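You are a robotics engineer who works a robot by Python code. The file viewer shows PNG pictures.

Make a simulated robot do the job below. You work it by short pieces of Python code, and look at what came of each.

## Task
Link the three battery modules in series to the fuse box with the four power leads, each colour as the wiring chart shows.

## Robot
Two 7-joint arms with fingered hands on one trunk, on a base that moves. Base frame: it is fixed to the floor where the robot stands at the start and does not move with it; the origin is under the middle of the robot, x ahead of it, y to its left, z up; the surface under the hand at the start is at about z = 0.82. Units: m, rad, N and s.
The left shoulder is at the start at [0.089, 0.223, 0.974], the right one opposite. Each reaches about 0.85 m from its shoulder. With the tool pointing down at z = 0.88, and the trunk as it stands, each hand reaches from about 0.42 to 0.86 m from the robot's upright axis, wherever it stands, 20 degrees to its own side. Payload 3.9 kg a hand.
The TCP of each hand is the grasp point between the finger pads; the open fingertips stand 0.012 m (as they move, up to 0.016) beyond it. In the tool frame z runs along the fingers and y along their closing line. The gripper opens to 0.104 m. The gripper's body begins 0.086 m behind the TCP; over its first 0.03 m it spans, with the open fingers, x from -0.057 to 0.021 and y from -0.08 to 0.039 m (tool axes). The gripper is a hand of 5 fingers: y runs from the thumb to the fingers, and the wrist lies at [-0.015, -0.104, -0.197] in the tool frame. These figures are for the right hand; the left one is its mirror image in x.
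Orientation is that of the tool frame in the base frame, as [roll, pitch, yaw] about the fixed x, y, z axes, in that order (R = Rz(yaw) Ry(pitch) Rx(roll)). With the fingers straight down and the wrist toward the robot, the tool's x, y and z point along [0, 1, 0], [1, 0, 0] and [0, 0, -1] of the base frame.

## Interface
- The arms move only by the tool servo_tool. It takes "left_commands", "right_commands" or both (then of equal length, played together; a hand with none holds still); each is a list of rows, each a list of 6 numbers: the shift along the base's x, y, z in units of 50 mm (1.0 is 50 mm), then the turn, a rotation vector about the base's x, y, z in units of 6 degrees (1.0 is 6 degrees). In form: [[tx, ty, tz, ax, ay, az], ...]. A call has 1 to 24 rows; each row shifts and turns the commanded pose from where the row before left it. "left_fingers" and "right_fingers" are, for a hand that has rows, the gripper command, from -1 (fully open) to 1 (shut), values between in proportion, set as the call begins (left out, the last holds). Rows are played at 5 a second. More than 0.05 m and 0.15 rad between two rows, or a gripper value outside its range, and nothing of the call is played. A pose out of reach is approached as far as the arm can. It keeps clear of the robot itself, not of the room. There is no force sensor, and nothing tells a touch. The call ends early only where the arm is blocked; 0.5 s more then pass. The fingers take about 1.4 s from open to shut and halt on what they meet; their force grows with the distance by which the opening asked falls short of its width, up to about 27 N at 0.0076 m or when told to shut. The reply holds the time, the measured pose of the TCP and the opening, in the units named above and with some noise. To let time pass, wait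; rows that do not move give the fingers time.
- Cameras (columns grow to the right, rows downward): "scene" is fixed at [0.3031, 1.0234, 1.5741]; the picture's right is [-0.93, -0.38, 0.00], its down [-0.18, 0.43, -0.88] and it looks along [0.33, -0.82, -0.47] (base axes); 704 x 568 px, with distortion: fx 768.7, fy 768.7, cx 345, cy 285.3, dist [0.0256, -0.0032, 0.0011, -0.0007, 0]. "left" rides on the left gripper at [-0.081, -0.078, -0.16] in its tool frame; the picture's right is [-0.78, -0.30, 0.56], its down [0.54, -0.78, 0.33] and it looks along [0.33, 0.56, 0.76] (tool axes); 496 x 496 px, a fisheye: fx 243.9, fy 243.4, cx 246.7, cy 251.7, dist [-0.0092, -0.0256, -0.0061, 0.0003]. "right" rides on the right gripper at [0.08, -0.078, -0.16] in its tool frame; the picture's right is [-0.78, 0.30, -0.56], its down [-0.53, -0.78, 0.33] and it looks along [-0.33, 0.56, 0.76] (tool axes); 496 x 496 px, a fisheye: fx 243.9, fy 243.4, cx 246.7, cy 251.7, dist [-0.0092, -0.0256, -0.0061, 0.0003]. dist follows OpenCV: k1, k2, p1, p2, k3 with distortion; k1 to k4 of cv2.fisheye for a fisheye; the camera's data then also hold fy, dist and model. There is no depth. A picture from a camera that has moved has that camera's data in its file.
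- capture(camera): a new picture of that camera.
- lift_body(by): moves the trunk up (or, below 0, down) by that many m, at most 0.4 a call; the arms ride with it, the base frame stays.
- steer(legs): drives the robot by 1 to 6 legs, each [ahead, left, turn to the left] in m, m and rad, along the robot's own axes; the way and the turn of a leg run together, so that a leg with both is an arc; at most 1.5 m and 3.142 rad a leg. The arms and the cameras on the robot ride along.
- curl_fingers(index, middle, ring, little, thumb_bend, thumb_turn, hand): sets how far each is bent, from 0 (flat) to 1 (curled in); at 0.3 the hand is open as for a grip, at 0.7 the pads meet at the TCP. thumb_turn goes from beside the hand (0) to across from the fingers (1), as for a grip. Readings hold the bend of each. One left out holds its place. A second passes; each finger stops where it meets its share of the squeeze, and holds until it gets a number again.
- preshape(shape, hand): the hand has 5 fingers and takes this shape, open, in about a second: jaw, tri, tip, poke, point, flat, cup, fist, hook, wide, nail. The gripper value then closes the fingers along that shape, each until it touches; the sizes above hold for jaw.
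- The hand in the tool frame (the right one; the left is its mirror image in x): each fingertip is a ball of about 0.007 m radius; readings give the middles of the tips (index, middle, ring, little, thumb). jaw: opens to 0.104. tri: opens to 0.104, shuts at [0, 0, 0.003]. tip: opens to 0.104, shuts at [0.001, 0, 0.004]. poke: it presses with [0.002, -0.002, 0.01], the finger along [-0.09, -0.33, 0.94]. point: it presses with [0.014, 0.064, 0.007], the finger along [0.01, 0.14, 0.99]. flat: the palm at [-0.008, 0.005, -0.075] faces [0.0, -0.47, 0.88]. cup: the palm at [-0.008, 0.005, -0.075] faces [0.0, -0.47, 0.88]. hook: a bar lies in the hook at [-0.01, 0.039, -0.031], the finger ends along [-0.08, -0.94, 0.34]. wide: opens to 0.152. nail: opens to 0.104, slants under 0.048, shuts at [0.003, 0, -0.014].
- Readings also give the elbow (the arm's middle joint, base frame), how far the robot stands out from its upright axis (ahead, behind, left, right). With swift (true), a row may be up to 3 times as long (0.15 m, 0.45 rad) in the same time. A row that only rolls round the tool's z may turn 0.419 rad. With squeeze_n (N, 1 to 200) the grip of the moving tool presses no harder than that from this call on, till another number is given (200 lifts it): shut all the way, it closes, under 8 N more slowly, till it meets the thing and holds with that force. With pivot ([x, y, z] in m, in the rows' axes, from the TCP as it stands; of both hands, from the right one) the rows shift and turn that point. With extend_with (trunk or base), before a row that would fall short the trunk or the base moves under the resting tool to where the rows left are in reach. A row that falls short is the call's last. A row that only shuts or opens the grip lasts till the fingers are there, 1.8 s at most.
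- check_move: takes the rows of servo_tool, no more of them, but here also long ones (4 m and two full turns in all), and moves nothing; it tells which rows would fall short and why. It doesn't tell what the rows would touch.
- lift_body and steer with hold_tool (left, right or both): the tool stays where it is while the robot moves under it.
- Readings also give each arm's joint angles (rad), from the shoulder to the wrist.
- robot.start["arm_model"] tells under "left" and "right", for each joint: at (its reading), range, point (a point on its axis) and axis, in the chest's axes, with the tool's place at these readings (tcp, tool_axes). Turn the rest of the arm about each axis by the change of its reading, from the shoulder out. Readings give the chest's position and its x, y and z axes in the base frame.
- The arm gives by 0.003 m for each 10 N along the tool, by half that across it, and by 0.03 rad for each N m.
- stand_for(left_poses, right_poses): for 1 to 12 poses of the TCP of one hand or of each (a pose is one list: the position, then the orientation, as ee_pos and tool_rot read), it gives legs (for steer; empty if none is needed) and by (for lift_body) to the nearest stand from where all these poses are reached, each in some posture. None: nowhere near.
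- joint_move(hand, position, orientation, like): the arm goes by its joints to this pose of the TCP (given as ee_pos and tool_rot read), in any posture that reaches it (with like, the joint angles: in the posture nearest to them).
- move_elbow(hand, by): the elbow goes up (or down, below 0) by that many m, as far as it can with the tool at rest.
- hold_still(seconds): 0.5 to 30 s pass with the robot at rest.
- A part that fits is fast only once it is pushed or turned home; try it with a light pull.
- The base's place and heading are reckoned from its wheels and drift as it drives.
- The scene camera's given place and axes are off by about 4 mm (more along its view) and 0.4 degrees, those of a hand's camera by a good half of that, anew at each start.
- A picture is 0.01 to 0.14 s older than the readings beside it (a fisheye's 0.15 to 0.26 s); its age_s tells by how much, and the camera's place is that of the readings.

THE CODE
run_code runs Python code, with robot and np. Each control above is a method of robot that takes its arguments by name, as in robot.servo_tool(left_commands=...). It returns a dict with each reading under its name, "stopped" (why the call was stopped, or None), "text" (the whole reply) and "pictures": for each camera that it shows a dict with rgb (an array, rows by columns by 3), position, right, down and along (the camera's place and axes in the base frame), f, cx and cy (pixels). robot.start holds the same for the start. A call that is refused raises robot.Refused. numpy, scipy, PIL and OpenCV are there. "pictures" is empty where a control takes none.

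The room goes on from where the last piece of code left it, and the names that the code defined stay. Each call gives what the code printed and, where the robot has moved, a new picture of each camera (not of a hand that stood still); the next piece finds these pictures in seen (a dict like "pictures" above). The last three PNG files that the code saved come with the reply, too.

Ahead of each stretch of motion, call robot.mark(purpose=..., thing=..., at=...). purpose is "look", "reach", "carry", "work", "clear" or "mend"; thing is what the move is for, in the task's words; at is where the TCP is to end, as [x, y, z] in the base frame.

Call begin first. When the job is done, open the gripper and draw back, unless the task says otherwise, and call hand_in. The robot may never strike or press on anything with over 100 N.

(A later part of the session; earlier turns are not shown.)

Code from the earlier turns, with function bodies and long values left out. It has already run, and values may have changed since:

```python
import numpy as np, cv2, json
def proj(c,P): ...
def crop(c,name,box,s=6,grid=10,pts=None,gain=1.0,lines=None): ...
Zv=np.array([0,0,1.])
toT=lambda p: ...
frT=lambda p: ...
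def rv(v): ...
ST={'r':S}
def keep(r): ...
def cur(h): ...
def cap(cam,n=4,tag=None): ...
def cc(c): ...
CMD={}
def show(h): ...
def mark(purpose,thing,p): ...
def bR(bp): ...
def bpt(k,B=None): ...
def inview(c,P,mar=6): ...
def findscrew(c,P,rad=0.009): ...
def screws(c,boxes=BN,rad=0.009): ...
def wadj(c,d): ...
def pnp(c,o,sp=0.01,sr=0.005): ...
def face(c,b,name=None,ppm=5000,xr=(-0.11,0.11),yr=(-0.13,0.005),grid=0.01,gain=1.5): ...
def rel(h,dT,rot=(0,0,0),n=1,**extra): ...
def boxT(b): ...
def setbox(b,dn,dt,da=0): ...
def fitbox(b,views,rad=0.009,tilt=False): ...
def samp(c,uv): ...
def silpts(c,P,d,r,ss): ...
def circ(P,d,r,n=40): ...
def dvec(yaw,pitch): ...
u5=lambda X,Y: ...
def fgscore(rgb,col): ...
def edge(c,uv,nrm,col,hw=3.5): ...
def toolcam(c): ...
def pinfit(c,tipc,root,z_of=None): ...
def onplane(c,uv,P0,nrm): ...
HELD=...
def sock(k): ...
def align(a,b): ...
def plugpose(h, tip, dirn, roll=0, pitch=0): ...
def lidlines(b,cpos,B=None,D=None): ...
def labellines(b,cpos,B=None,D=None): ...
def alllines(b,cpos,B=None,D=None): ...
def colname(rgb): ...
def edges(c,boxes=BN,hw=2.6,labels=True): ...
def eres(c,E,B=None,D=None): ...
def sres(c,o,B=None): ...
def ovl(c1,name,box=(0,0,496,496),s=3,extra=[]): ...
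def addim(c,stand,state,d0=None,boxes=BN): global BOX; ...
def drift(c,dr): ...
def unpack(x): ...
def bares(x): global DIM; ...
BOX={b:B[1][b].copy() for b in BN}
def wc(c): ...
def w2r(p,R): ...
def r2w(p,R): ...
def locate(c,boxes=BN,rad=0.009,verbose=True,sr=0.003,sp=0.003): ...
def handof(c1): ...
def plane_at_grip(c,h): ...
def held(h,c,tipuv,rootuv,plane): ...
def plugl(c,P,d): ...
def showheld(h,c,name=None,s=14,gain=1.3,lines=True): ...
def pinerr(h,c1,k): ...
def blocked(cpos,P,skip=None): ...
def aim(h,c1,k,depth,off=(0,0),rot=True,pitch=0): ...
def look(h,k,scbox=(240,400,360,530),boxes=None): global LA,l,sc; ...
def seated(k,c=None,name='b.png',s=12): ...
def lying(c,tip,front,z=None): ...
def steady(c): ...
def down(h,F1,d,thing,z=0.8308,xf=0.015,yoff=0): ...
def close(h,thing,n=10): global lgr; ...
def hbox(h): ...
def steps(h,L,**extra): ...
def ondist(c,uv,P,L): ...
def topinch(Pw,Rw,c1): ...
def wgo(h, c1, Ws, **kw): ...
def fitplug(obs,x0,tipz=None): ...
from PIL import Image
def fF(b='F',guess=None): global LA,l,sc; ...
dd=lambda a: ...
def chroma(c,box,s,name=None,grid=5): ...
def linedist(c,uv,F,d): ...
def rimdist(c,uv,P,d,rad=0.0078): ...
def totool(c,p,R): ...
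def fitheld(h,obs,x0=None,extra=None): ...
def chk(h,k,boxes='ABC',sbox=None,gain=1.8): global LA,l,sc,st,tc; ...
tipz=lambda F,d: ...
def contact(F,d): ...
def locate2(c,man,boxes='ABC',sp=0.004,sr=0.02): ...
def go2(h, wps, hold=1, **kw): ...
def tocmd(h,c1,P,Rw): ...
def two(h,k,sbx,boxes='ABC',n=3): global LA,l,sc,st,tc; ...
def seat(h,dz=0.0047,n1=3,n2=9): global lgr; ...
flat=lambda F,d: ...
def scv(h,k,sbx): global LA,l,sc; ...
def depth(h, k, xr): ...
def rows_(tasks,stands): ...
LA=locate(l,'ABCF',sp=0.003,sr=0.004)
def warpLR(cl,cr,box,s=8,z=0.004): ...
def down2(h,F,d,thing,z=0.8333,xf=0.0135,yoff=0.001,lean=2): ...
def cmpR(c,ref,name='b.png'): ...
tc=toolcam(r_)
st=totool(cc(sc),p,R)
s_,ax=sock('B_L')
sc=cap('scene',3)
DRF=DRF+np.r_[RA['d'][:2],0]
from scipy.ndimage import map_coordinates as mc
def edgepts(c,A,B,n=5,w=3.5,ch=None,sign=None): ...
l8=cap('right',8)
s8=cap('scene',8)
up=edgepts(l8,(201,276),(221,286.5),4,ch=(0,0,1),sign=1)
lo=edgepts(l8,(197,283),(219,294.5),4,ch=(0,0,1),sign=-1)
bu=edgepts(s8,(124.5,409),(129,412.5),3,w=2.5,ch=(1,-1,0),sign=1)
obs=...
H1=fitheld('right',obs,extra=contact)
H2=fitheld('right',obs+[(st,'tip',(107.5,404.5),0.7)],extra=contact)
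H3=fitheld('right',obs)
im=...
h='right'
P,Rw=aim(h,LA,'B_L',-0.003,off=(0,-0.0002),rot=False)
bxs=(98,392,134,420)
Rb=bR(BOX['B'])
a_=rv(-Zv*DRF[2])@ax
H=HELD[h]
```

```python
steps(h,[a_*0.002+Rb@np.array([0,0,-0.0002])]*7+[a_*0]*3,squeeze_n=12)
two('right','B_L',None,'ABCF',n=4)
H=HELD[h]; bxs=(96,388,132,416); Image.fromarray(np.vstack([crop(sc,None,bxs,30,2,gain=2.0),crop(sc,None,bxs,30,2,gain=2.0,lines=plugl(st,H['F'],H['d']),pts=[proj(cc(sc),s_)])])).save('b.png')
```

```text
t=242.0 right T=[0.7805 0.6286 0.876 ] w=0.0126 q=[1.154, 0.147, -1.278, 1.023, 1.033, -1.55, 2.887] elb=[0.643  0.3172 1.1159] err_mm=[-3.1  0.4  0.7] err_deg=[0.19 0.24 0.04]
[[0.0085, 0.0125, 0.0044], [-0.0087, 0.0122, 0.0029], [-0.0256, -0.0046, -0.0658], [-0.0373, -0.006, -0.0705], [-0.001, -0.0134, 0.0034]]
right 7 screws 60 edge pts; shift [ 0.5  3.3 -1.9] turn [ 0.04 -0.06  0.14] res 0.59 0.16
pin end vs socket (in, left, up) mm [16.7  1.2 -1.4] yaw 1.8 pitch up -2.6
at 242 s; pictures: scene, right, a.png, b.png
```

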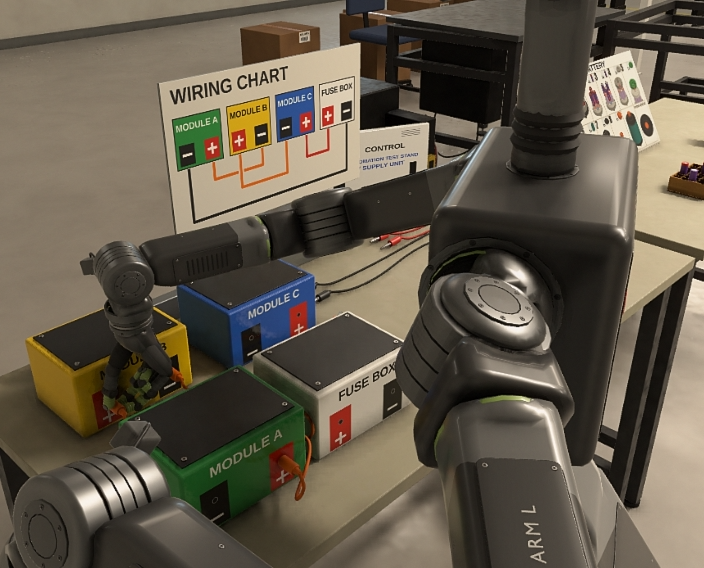

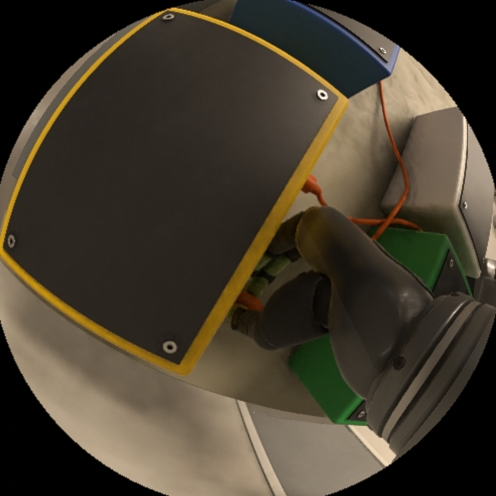

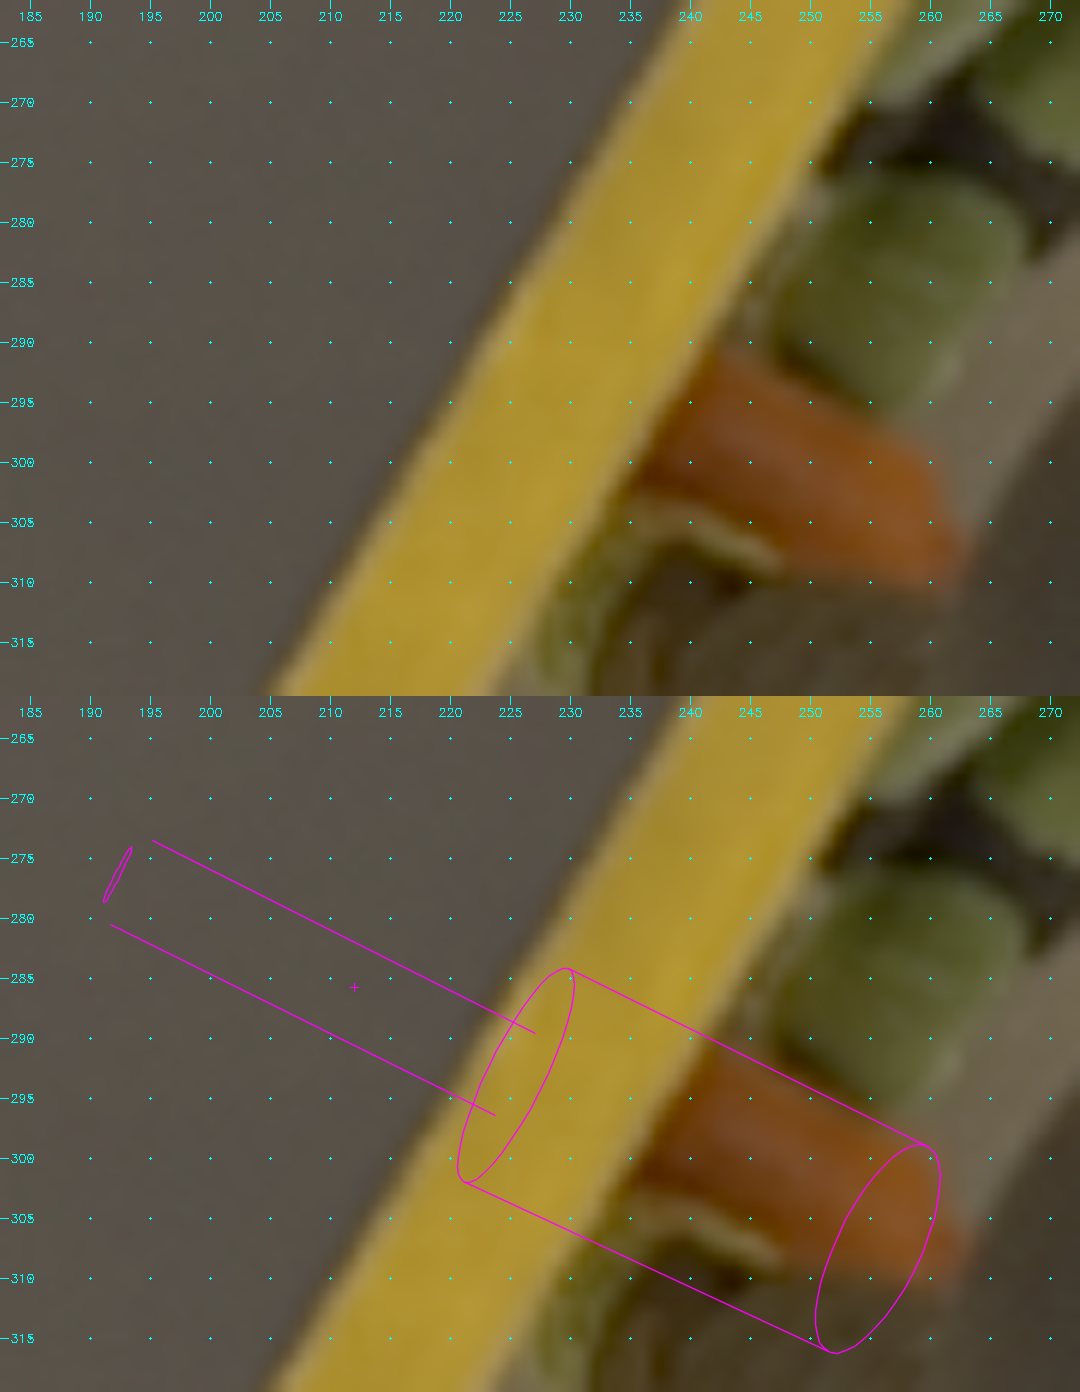

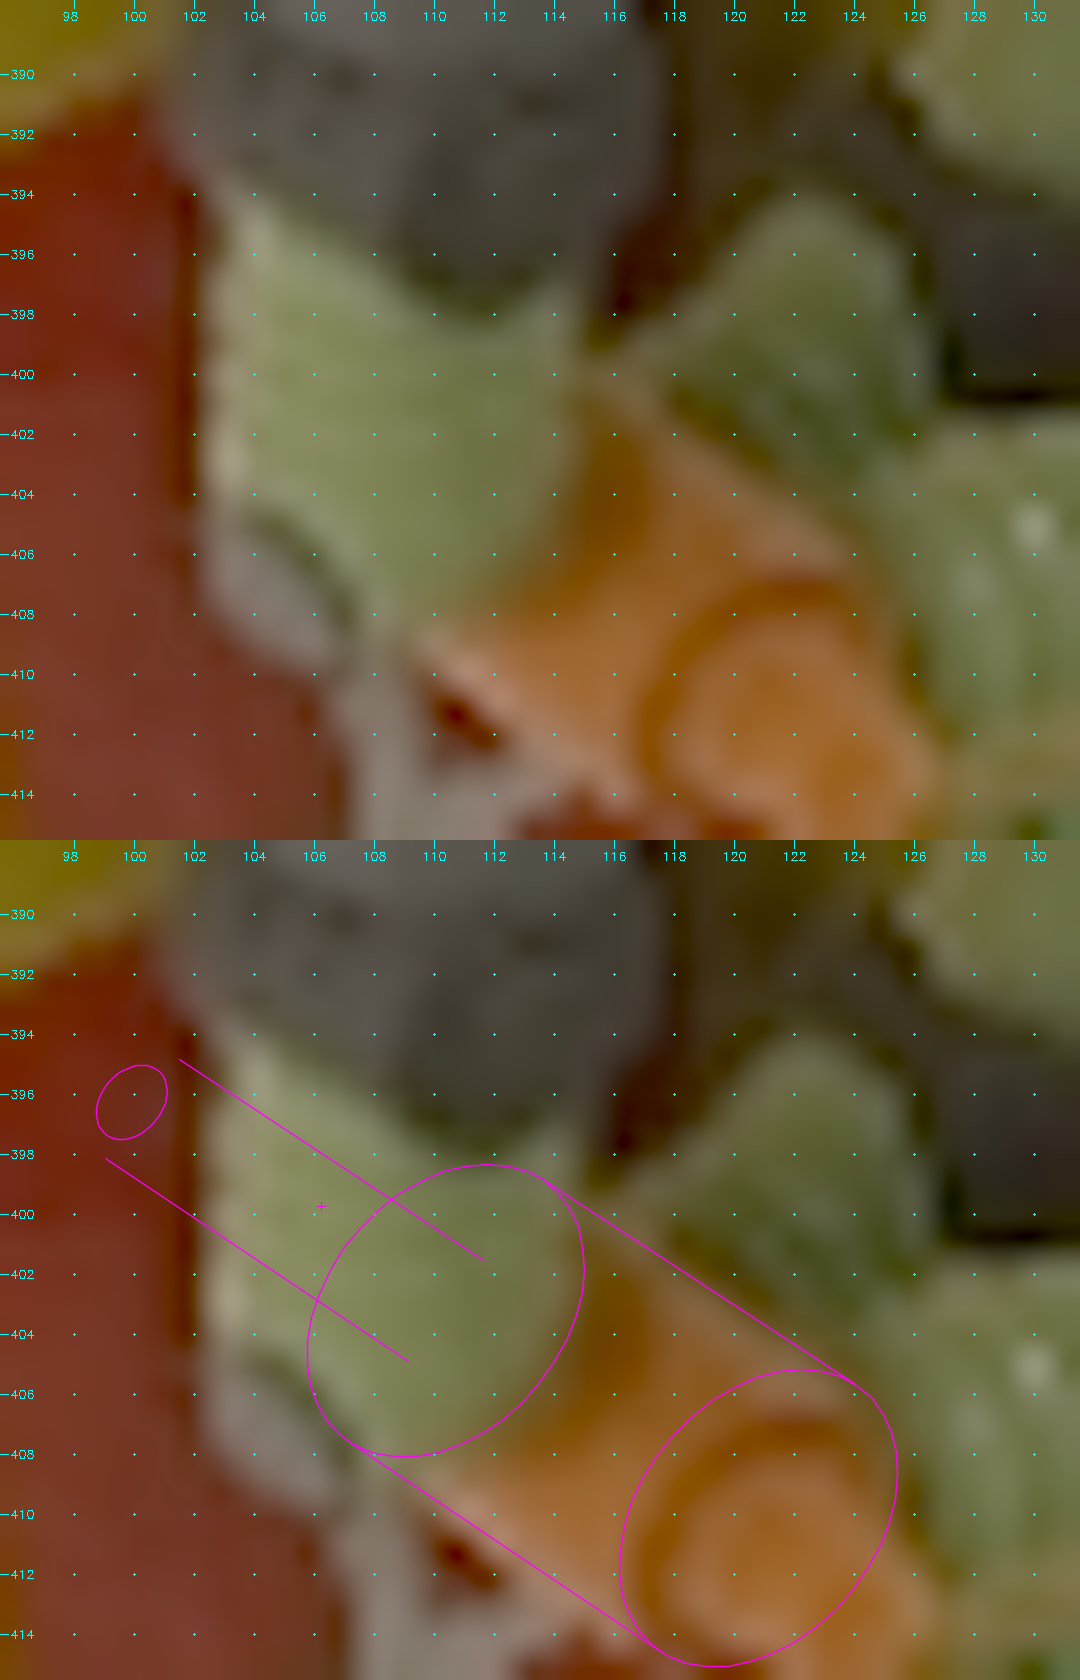

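```python
def regrip(h,k,dep,n=10,xr=0.004,yz=(-0.0025,0.003),Rn=None):
    p,R=handof(LA); s_,ax_=sock(k); sg=1 if h=='right' else -1
    rear=s_+ax_*(dep-0.057); Rw=R if Rn is None else Rn
    P=rear-Rw@np.array([-sg*xr,yz[0],yz[1]])
    pm,Rm=cur(h); Pc=pm+rv(-Zv*DRF[2])@(P-p)+FREE[h]; Rc=Rw@R.T@CMD[h][1]
    lag=(CMD[h][0]-FREE[h]-pm)
    print('lag',toT(lag)*1000,'move',toT(Pc-CMD[h][0])*1000)
    r=keep(robot.servo_tool(**{h+'_commands':[[float(v) for v in np.r_[-lag*0.8/0.05,0,0,0]],[0]*6,[0]*6],h+'_fingers':0.42})); CMD[h]=(CMD[h][0]-lag*0.8,CMD[h][1])
    go2(h,[(Pc,Rc)],hold=1,v=0.005)
    keep(robot.servo_tool(**{h+'_commands':[[0]*6],h+'_fingers':1.0},squeeze_n=n)); keep(robot.servo_tool(**{h+'_commands':[[0]*6]})); show(h)
FREE={'right':frT([0.001,0.0009,0.0008]),'left':np.zeros(3)}
regrip('right','B_L',0.016)
two('right','B_L',None,'ABCF',n=3); depth('right','B_L',0.004)
crop(sc,'b.png',(92,380,142,425),24,5,gain=1.8);
```

```text
lag [ 2.1346 -1.266  -1.5014] move [-14.6857  -0.2508   1.2241]
t=244.5 right T=[0.7687 0.6265 0.8752] w=0.0303 q=[1.14, 0.166, -1.276, 1.096, 1.025, -1.571, 2.936] elb=[0.6438 0.3116 1.112 ] err_mm=[-0.2 -1.5 -1.3] err_deg=[ 0.29 -0.    0.05]
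t=246.6 right T=[0.7683 0.6261 0.8753] w=0.0085 q=[1.14, 0.166, -1.276, 1.096, 1.025, -1.571, 2.936] elb=[0.6446 0.3083 1.1111] err_mm=[-0.6 -1.9 -1.2] err_deg=[0.13 0.12 0.15]
[[0.0097, 0.0109, 0.0039], [-0.0088, 0.0083, 0.0031], [-0.0251, -0.0068, -0.0628], [-0.0352, -0.0076, -0.0673], [0.0001, -0.0127, 0.002]]
right 6 screws 54 edge pts; shift [ 0.7  5.  -2.2] turn [0.03 0.04 0.13] res 0.53 0.11
pin end vs socket (in, left, up) mm [ 4.  -0.4 -0.4] yaw 1.7 pitch up -2.5
TCP [0.7754 0.6325 0.8741] depth mm 15.5
at 247 s; pictures: scene, right, a.png, b.png
```

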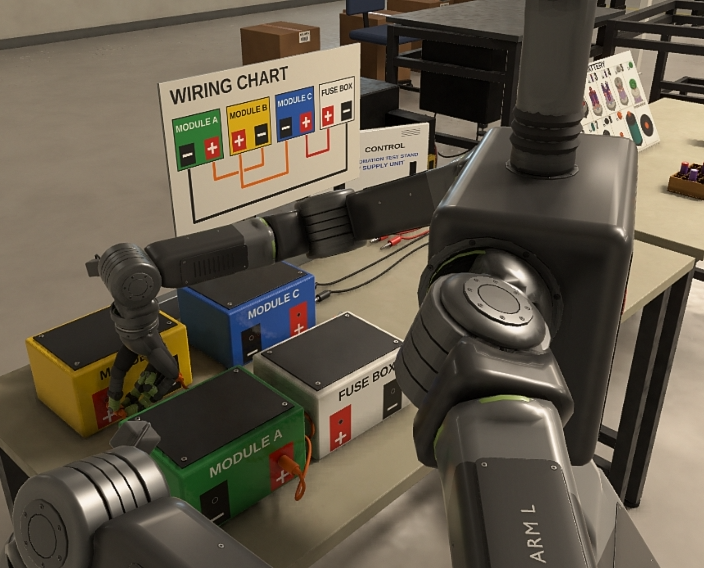

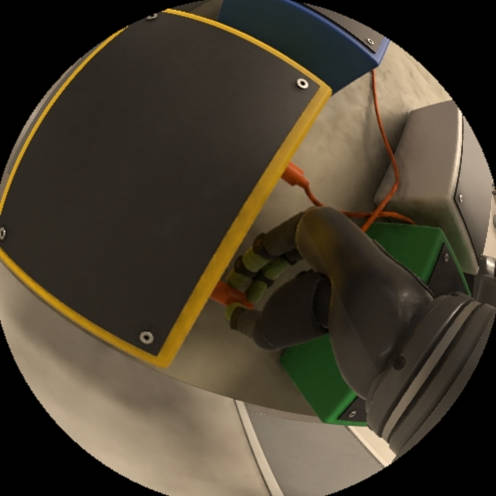

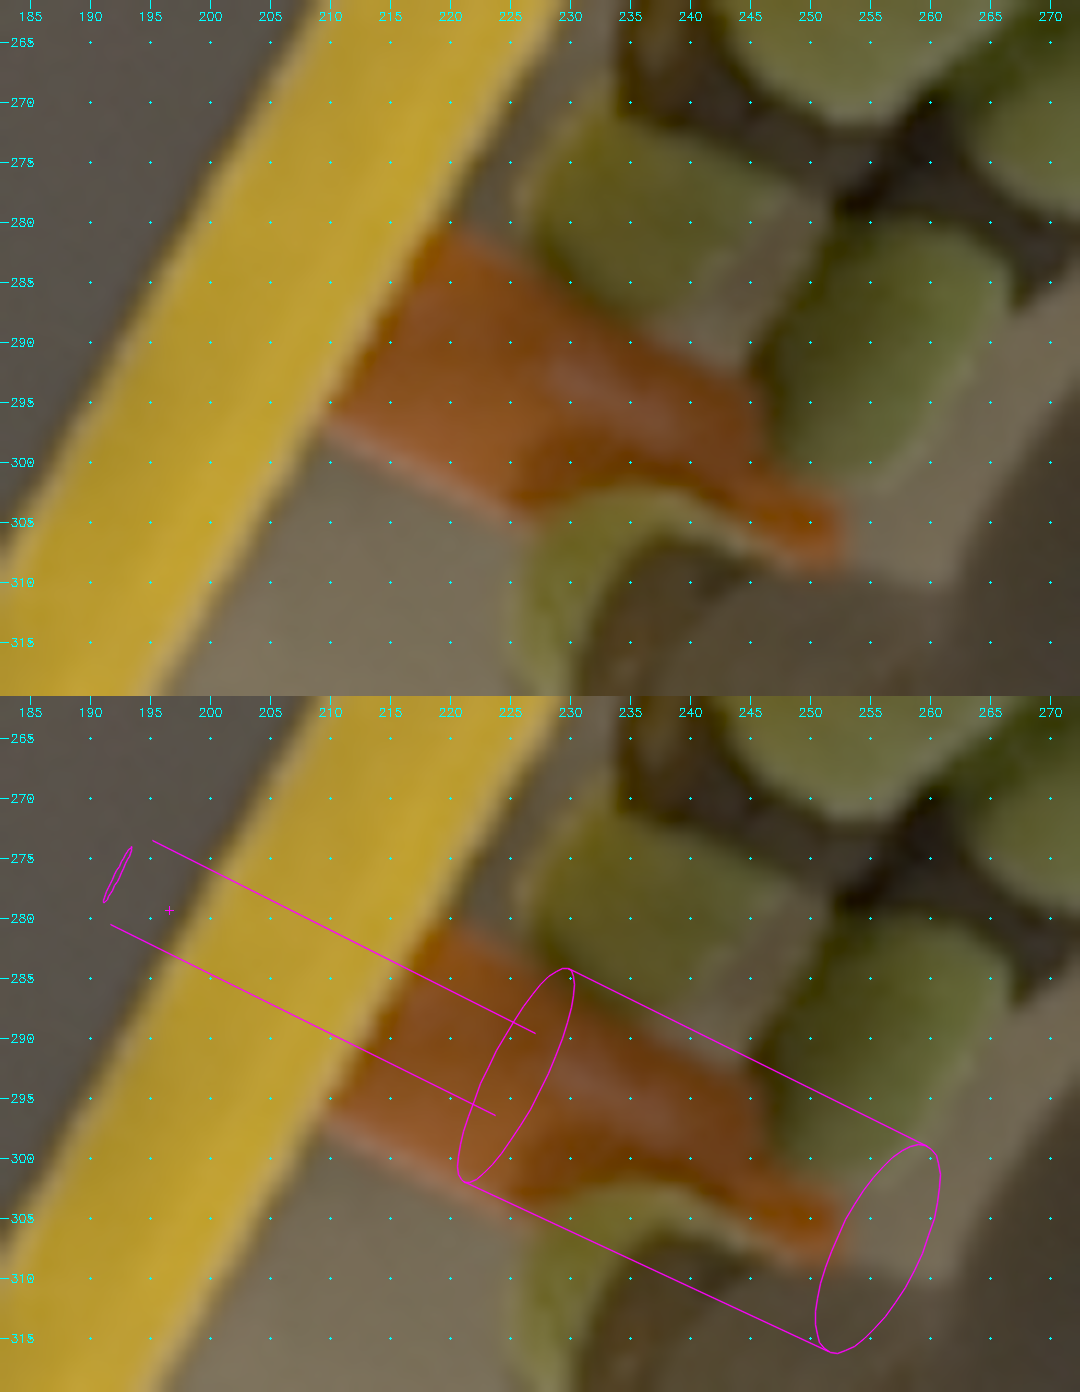

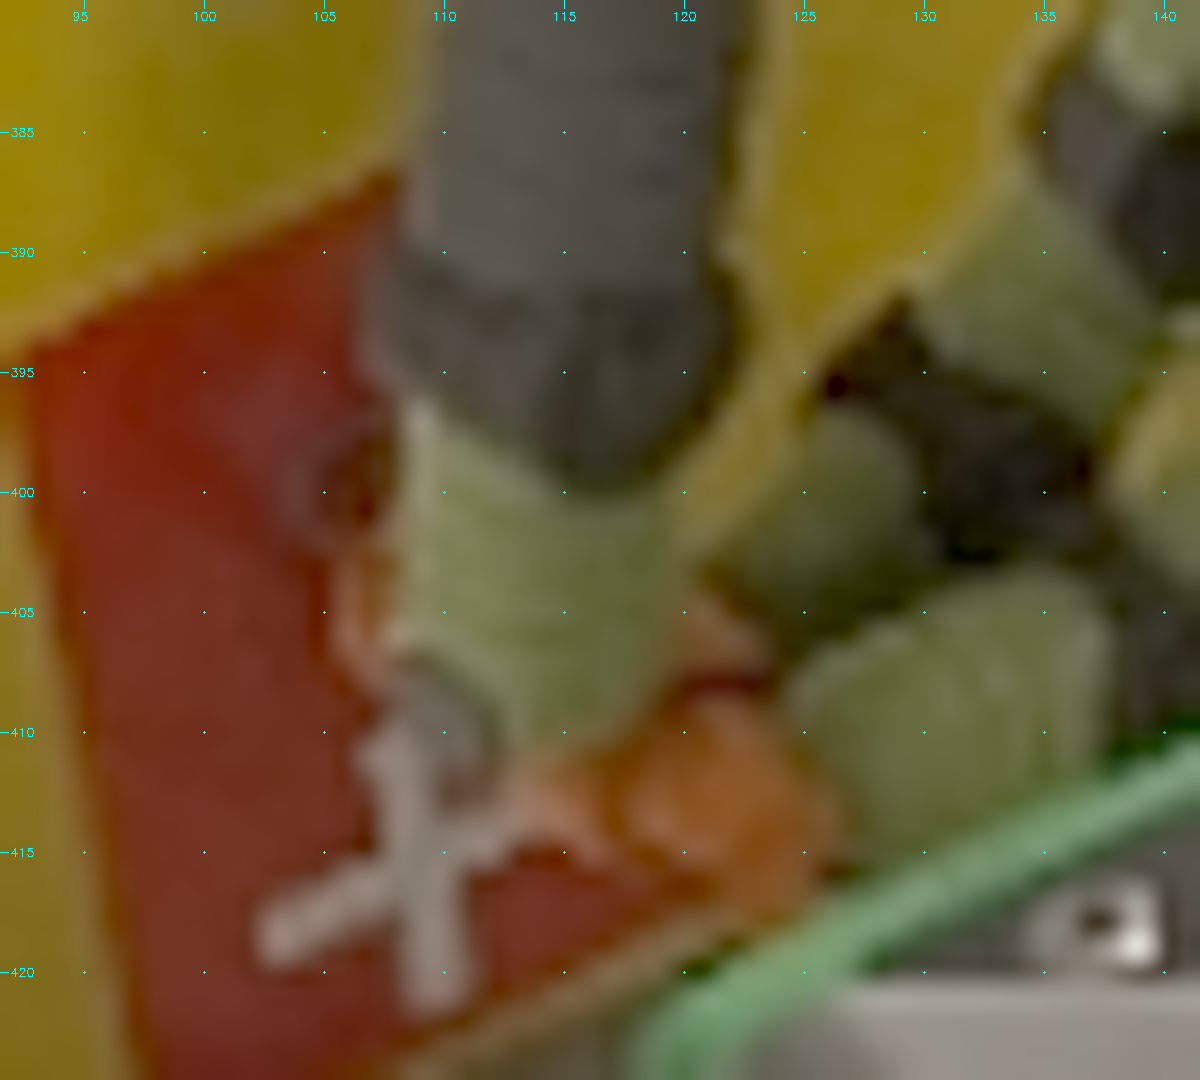

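```python
steps(h,[a_*0.0018+Rb@np.array([0,0.00005,0])]*10+[a_*0]*3)
two('right','B_L',None,'ABCF',n=3); depth('right','B_L',0.004)
crop(sc,'b.png',(88,380,138,425),24,5,gain=1.8);
```

```text
t=249.4 right T=[0.7798 0.6268 0.8764] w=0.007 q=[1.154, 0.141, -1.265, 1.014, 1.031, -1.56, 2.88] elb=[0.6424 0.3189 1.1136] err_mm=[-7.1 -1.9 -0.1] err_deg=[-0.15  0.37  0.02]
[[0.0088, 0.0112, 0.0049], [-0.0099, 0.0073, 0.0029], [-0.0247, -0.0053, -0.0614], [-0.0358, -0.0073, -0.0666], [-0.0009, -0.0125, 0.0034]]
right 7 screws 65 edge pts; shift [ 0.8  4.1 -1.5] turn [-0.04 -0.01  0.18] res 0.78 0.2
pin end vs socket (in, left, up) mm [15.4 -0.   0.2] yaw 1.8 pitch up -2.9
TCP [0.7868 0.6328 0.875 ] depth mm 27.0
at 249 s; pictures: scene, right, a.png, b.png
```

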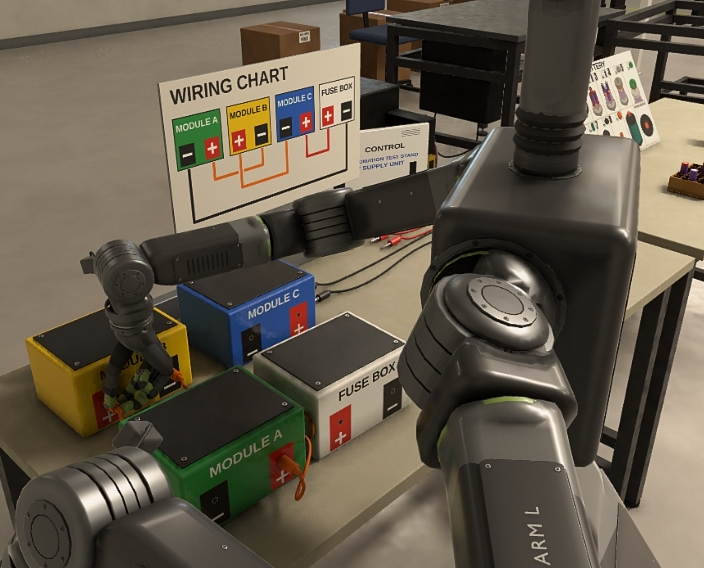

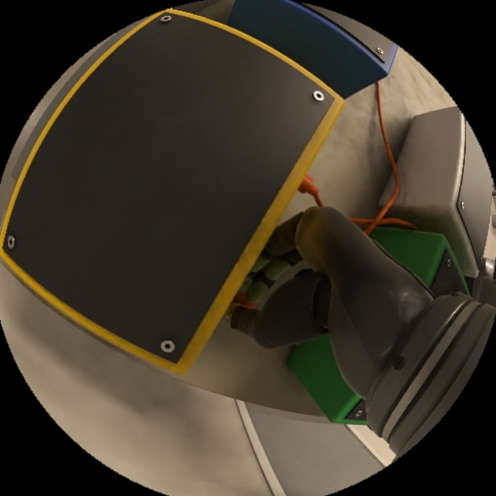

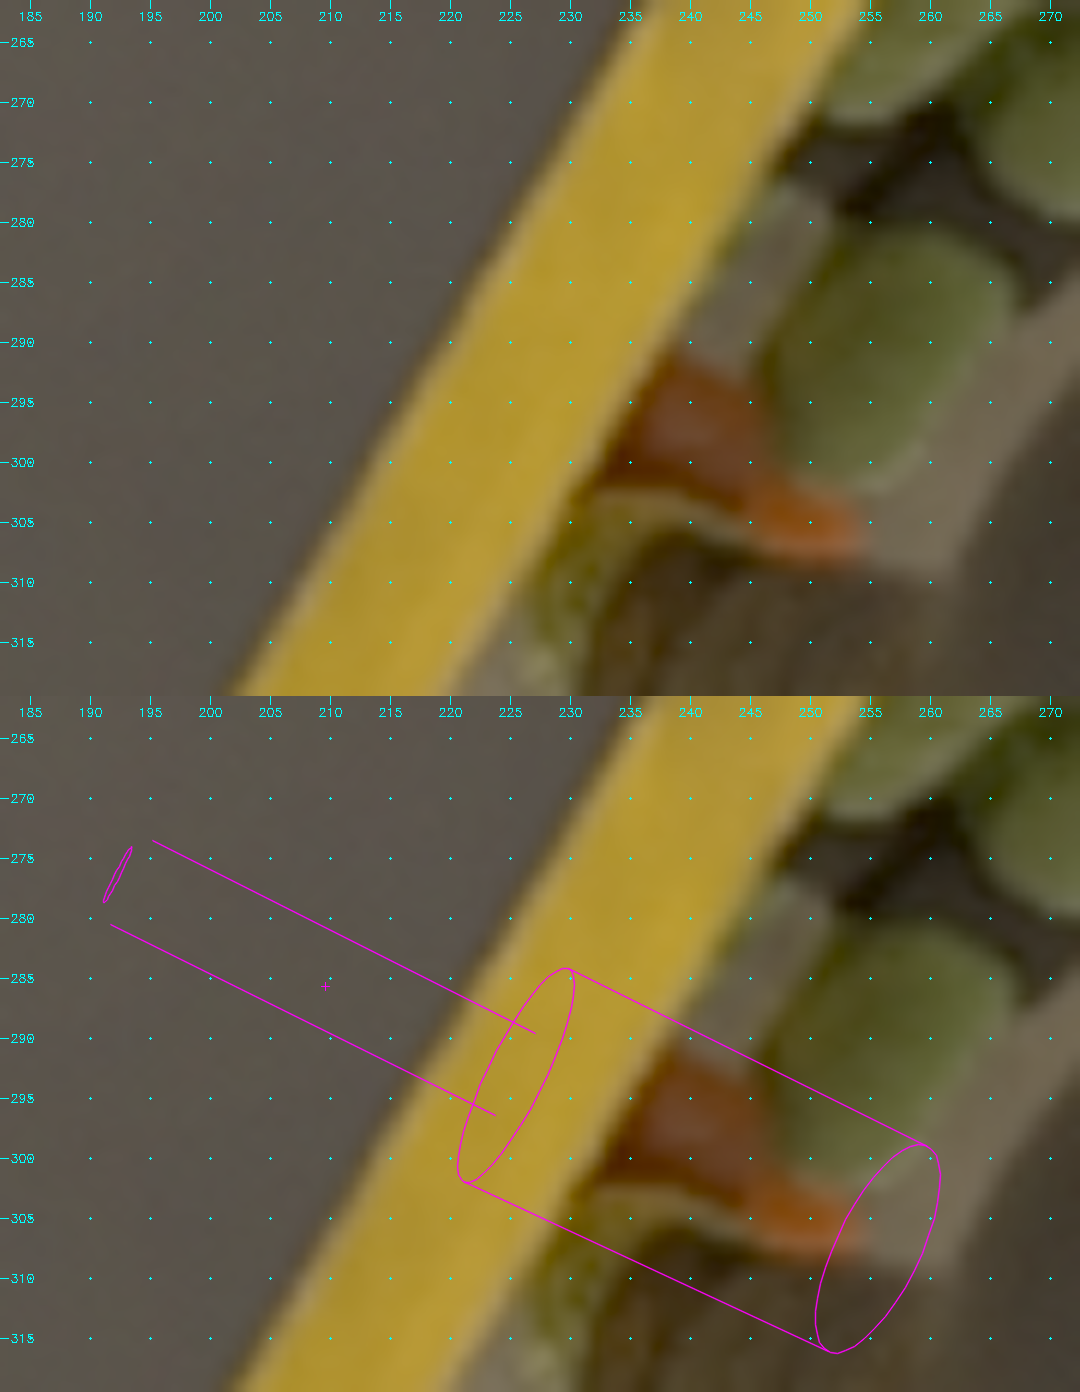

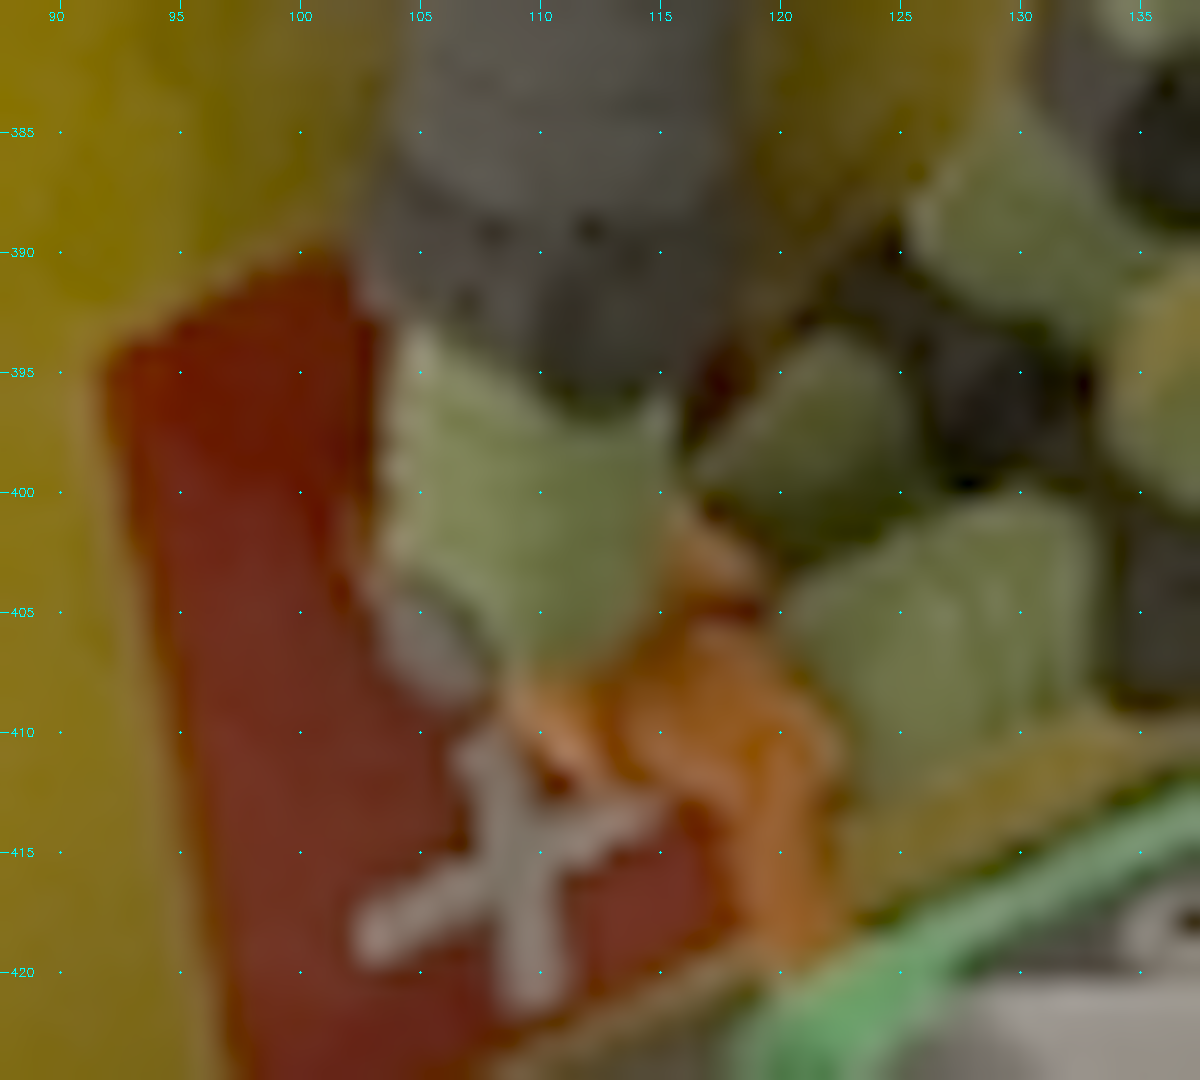

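```python
steps(h,[a_*0.0015+Rb@np.array([0,0.0002,0])]*3+[a_*0]*2)
two('right','B_L',None,'ABCF',n=3); depth('right','B_L',0.004)
seated('B_L',sc,s=14);
```

```text
t=250.5 right T=[0.7808 0.6282 0.8752] w=0.007 q=[1.157, 0.133, -1.264, 0.988, 1.033, -1.557, 2.864] elb=[0.6405 0.3221 1.1138] err_mm=[-10.6  -1.1  -1.3] err_deg=[-0.07  0.65  0.13]
[[0.0086, 0.0118, 0.0053], [-0.0103, 0.0087, 0.0026], [-0.0247, -0.0053, -0.0614], [-0.0358, -0.0073, -0.0666], [-0.0009, -0.0125, 0.0034]]
right 6 screws 71 edge pts; shift [ 0.4  4.2 -0.7] turn [-0.01 -0.04 -0.04] res 0.74 0.13
pin end vs socket (in, left, up) mm [17.7  0.4  0.2] yaw 1.8 pitch up -3.0
TCP [0.7891 0.6332 0.8751] depth mm 29.2
at 251 s; pictures: scene, a.png, b.png
```

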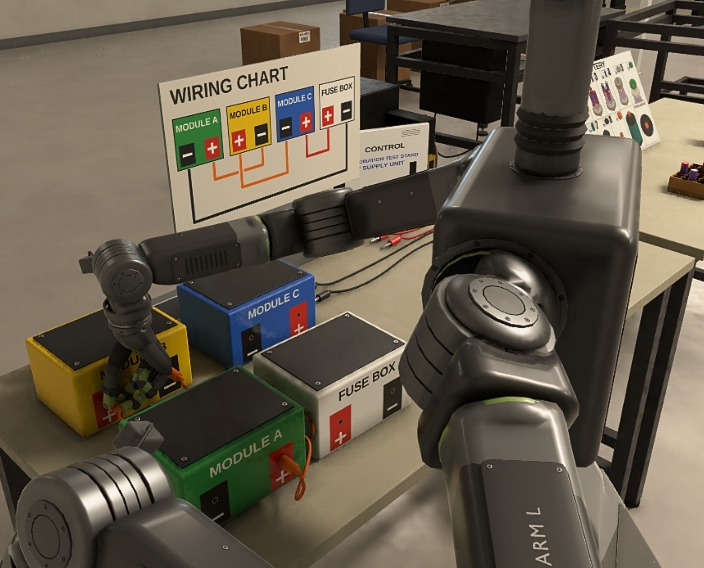

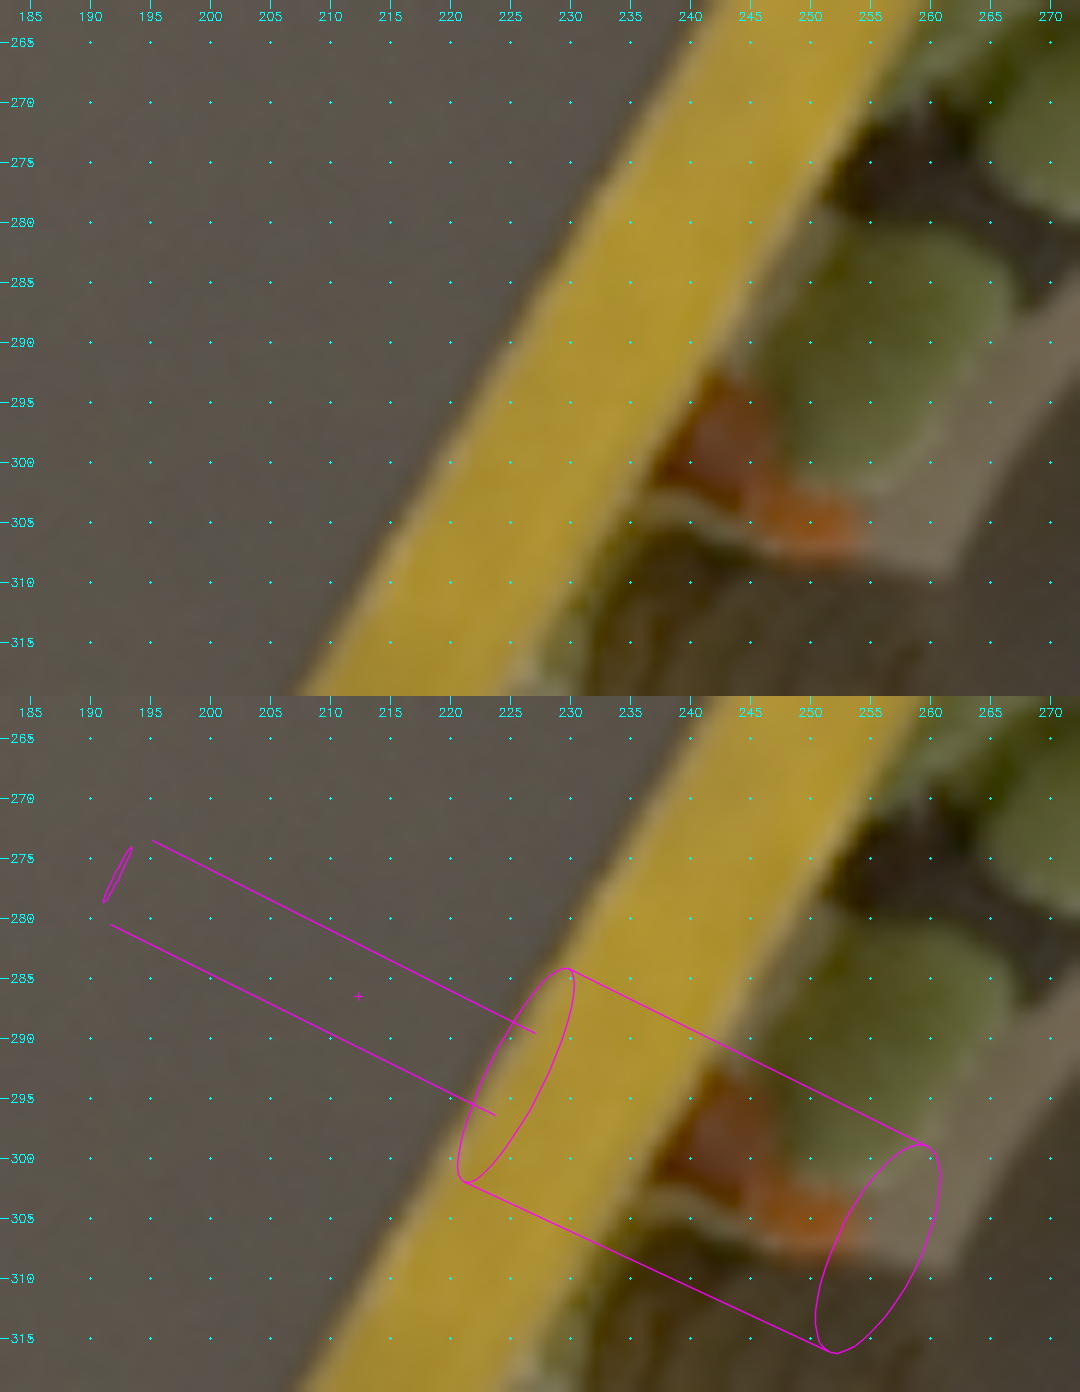

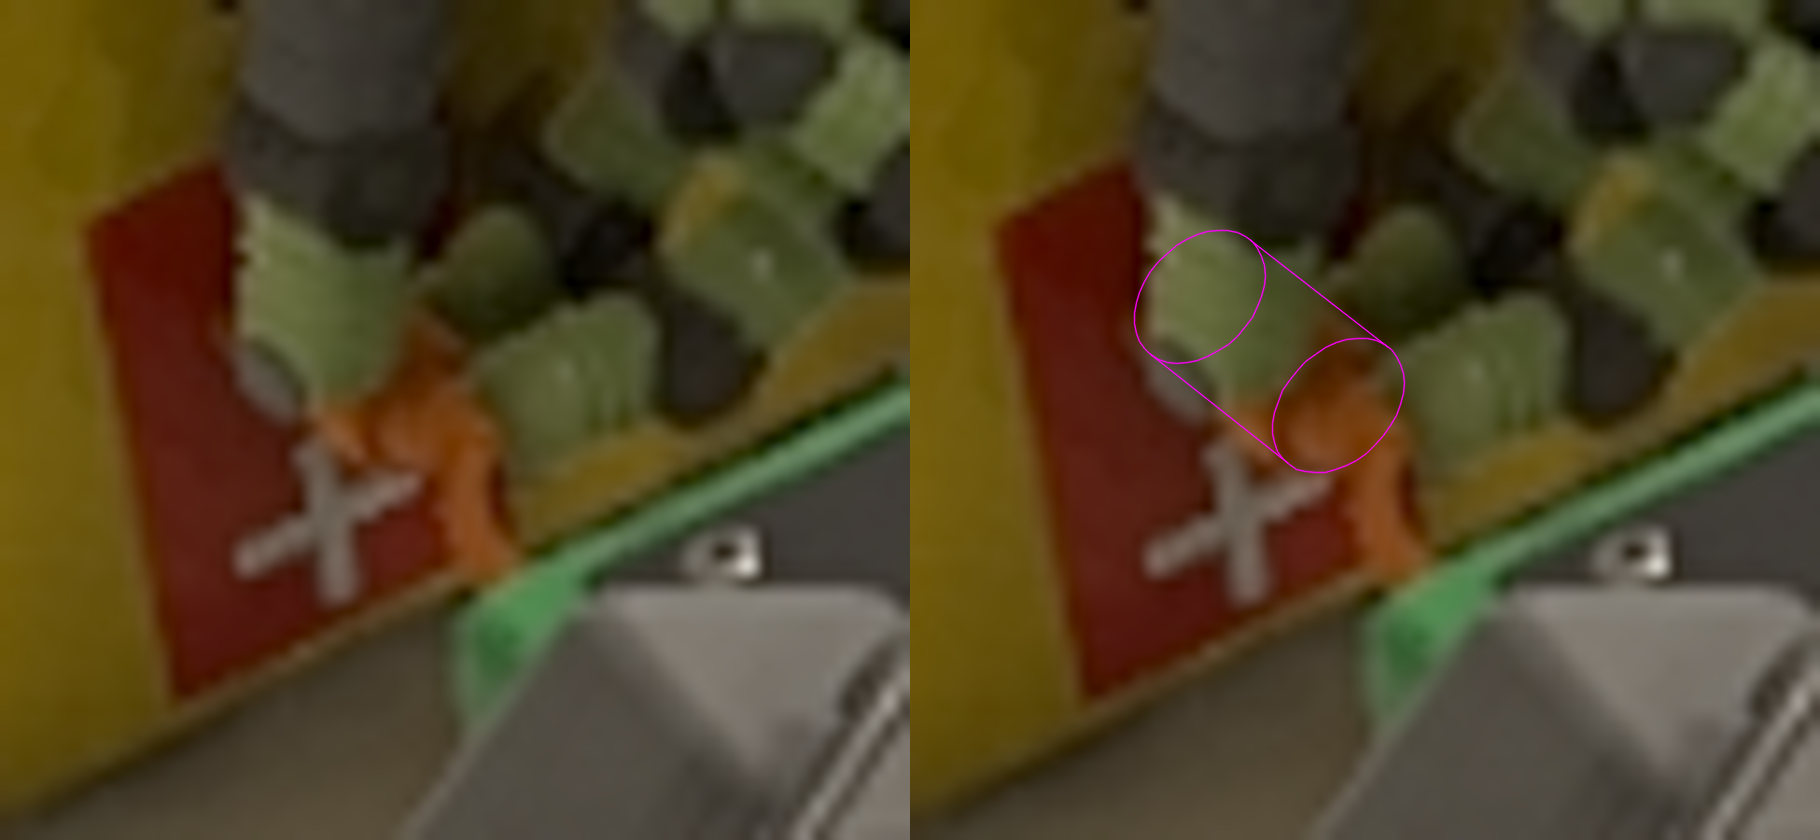

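```python
steps(h,[a_*0.001]*2+[a_*0]*2)
l=cap(h,3); LA=locate(l,'ABCF',sp=0.003,sr=0.004); depth('right','B_L',0.004); s1=cap('scene',4)
steps(h,[-a_*0.004]*3+[-a_*0.003]+[a_*0]*2)
l=cap(h,3); LA=locate(l,'ABCF',sp=0.003,sr=0.004); depth('right','B_L',0.004); s2=cap('scene',4)
Image.fromarray(np.vstack([seated('B_L',s1,None,s=12),seated('B_L',s2,None,s=12)])).save('b.png')
```

```text
t=251.4 right T=[0.7812 0.6282 0.8752] w=0.0071 q=[1.157, 0.131, -1.262, 0.976, 1.037, -1.555, 2.852] elb=[0.6408 0.3236 1.1196] err_mm=[-12.2  -1.1  -1.3] err_deg=[-0.    0.99  0.48]
right 8 screws 66 edge pts; shift [ 1.2  5.  -0.9] turn [-0.   -0.02  0.08] res 0.68 0.19
TCP [0.7894 0.6334 0.8749] depth mm 29.6
t=252.7 right T=[0.7793 0.6281 0.8774] w=0.0068 q=[1.147, 0.15, -1.262, 1.045, 1.012, -1.566, 2.908] elb=[0.6449 0.3163 1.1131] err_mm=[ 0.9 -1.1  0.9] err_deg=[ 0.04 -0.39 -0.43]
right 8 screws 64 edge pts; shift [ 0.3  4.5 -0.3] turn [-0.   -0.01  0.08] res 0.52 0.15
TCP [0.7876 0.6329 0.8752] depth mm 27.7
at 253 s; pictures: scene, b.png
```

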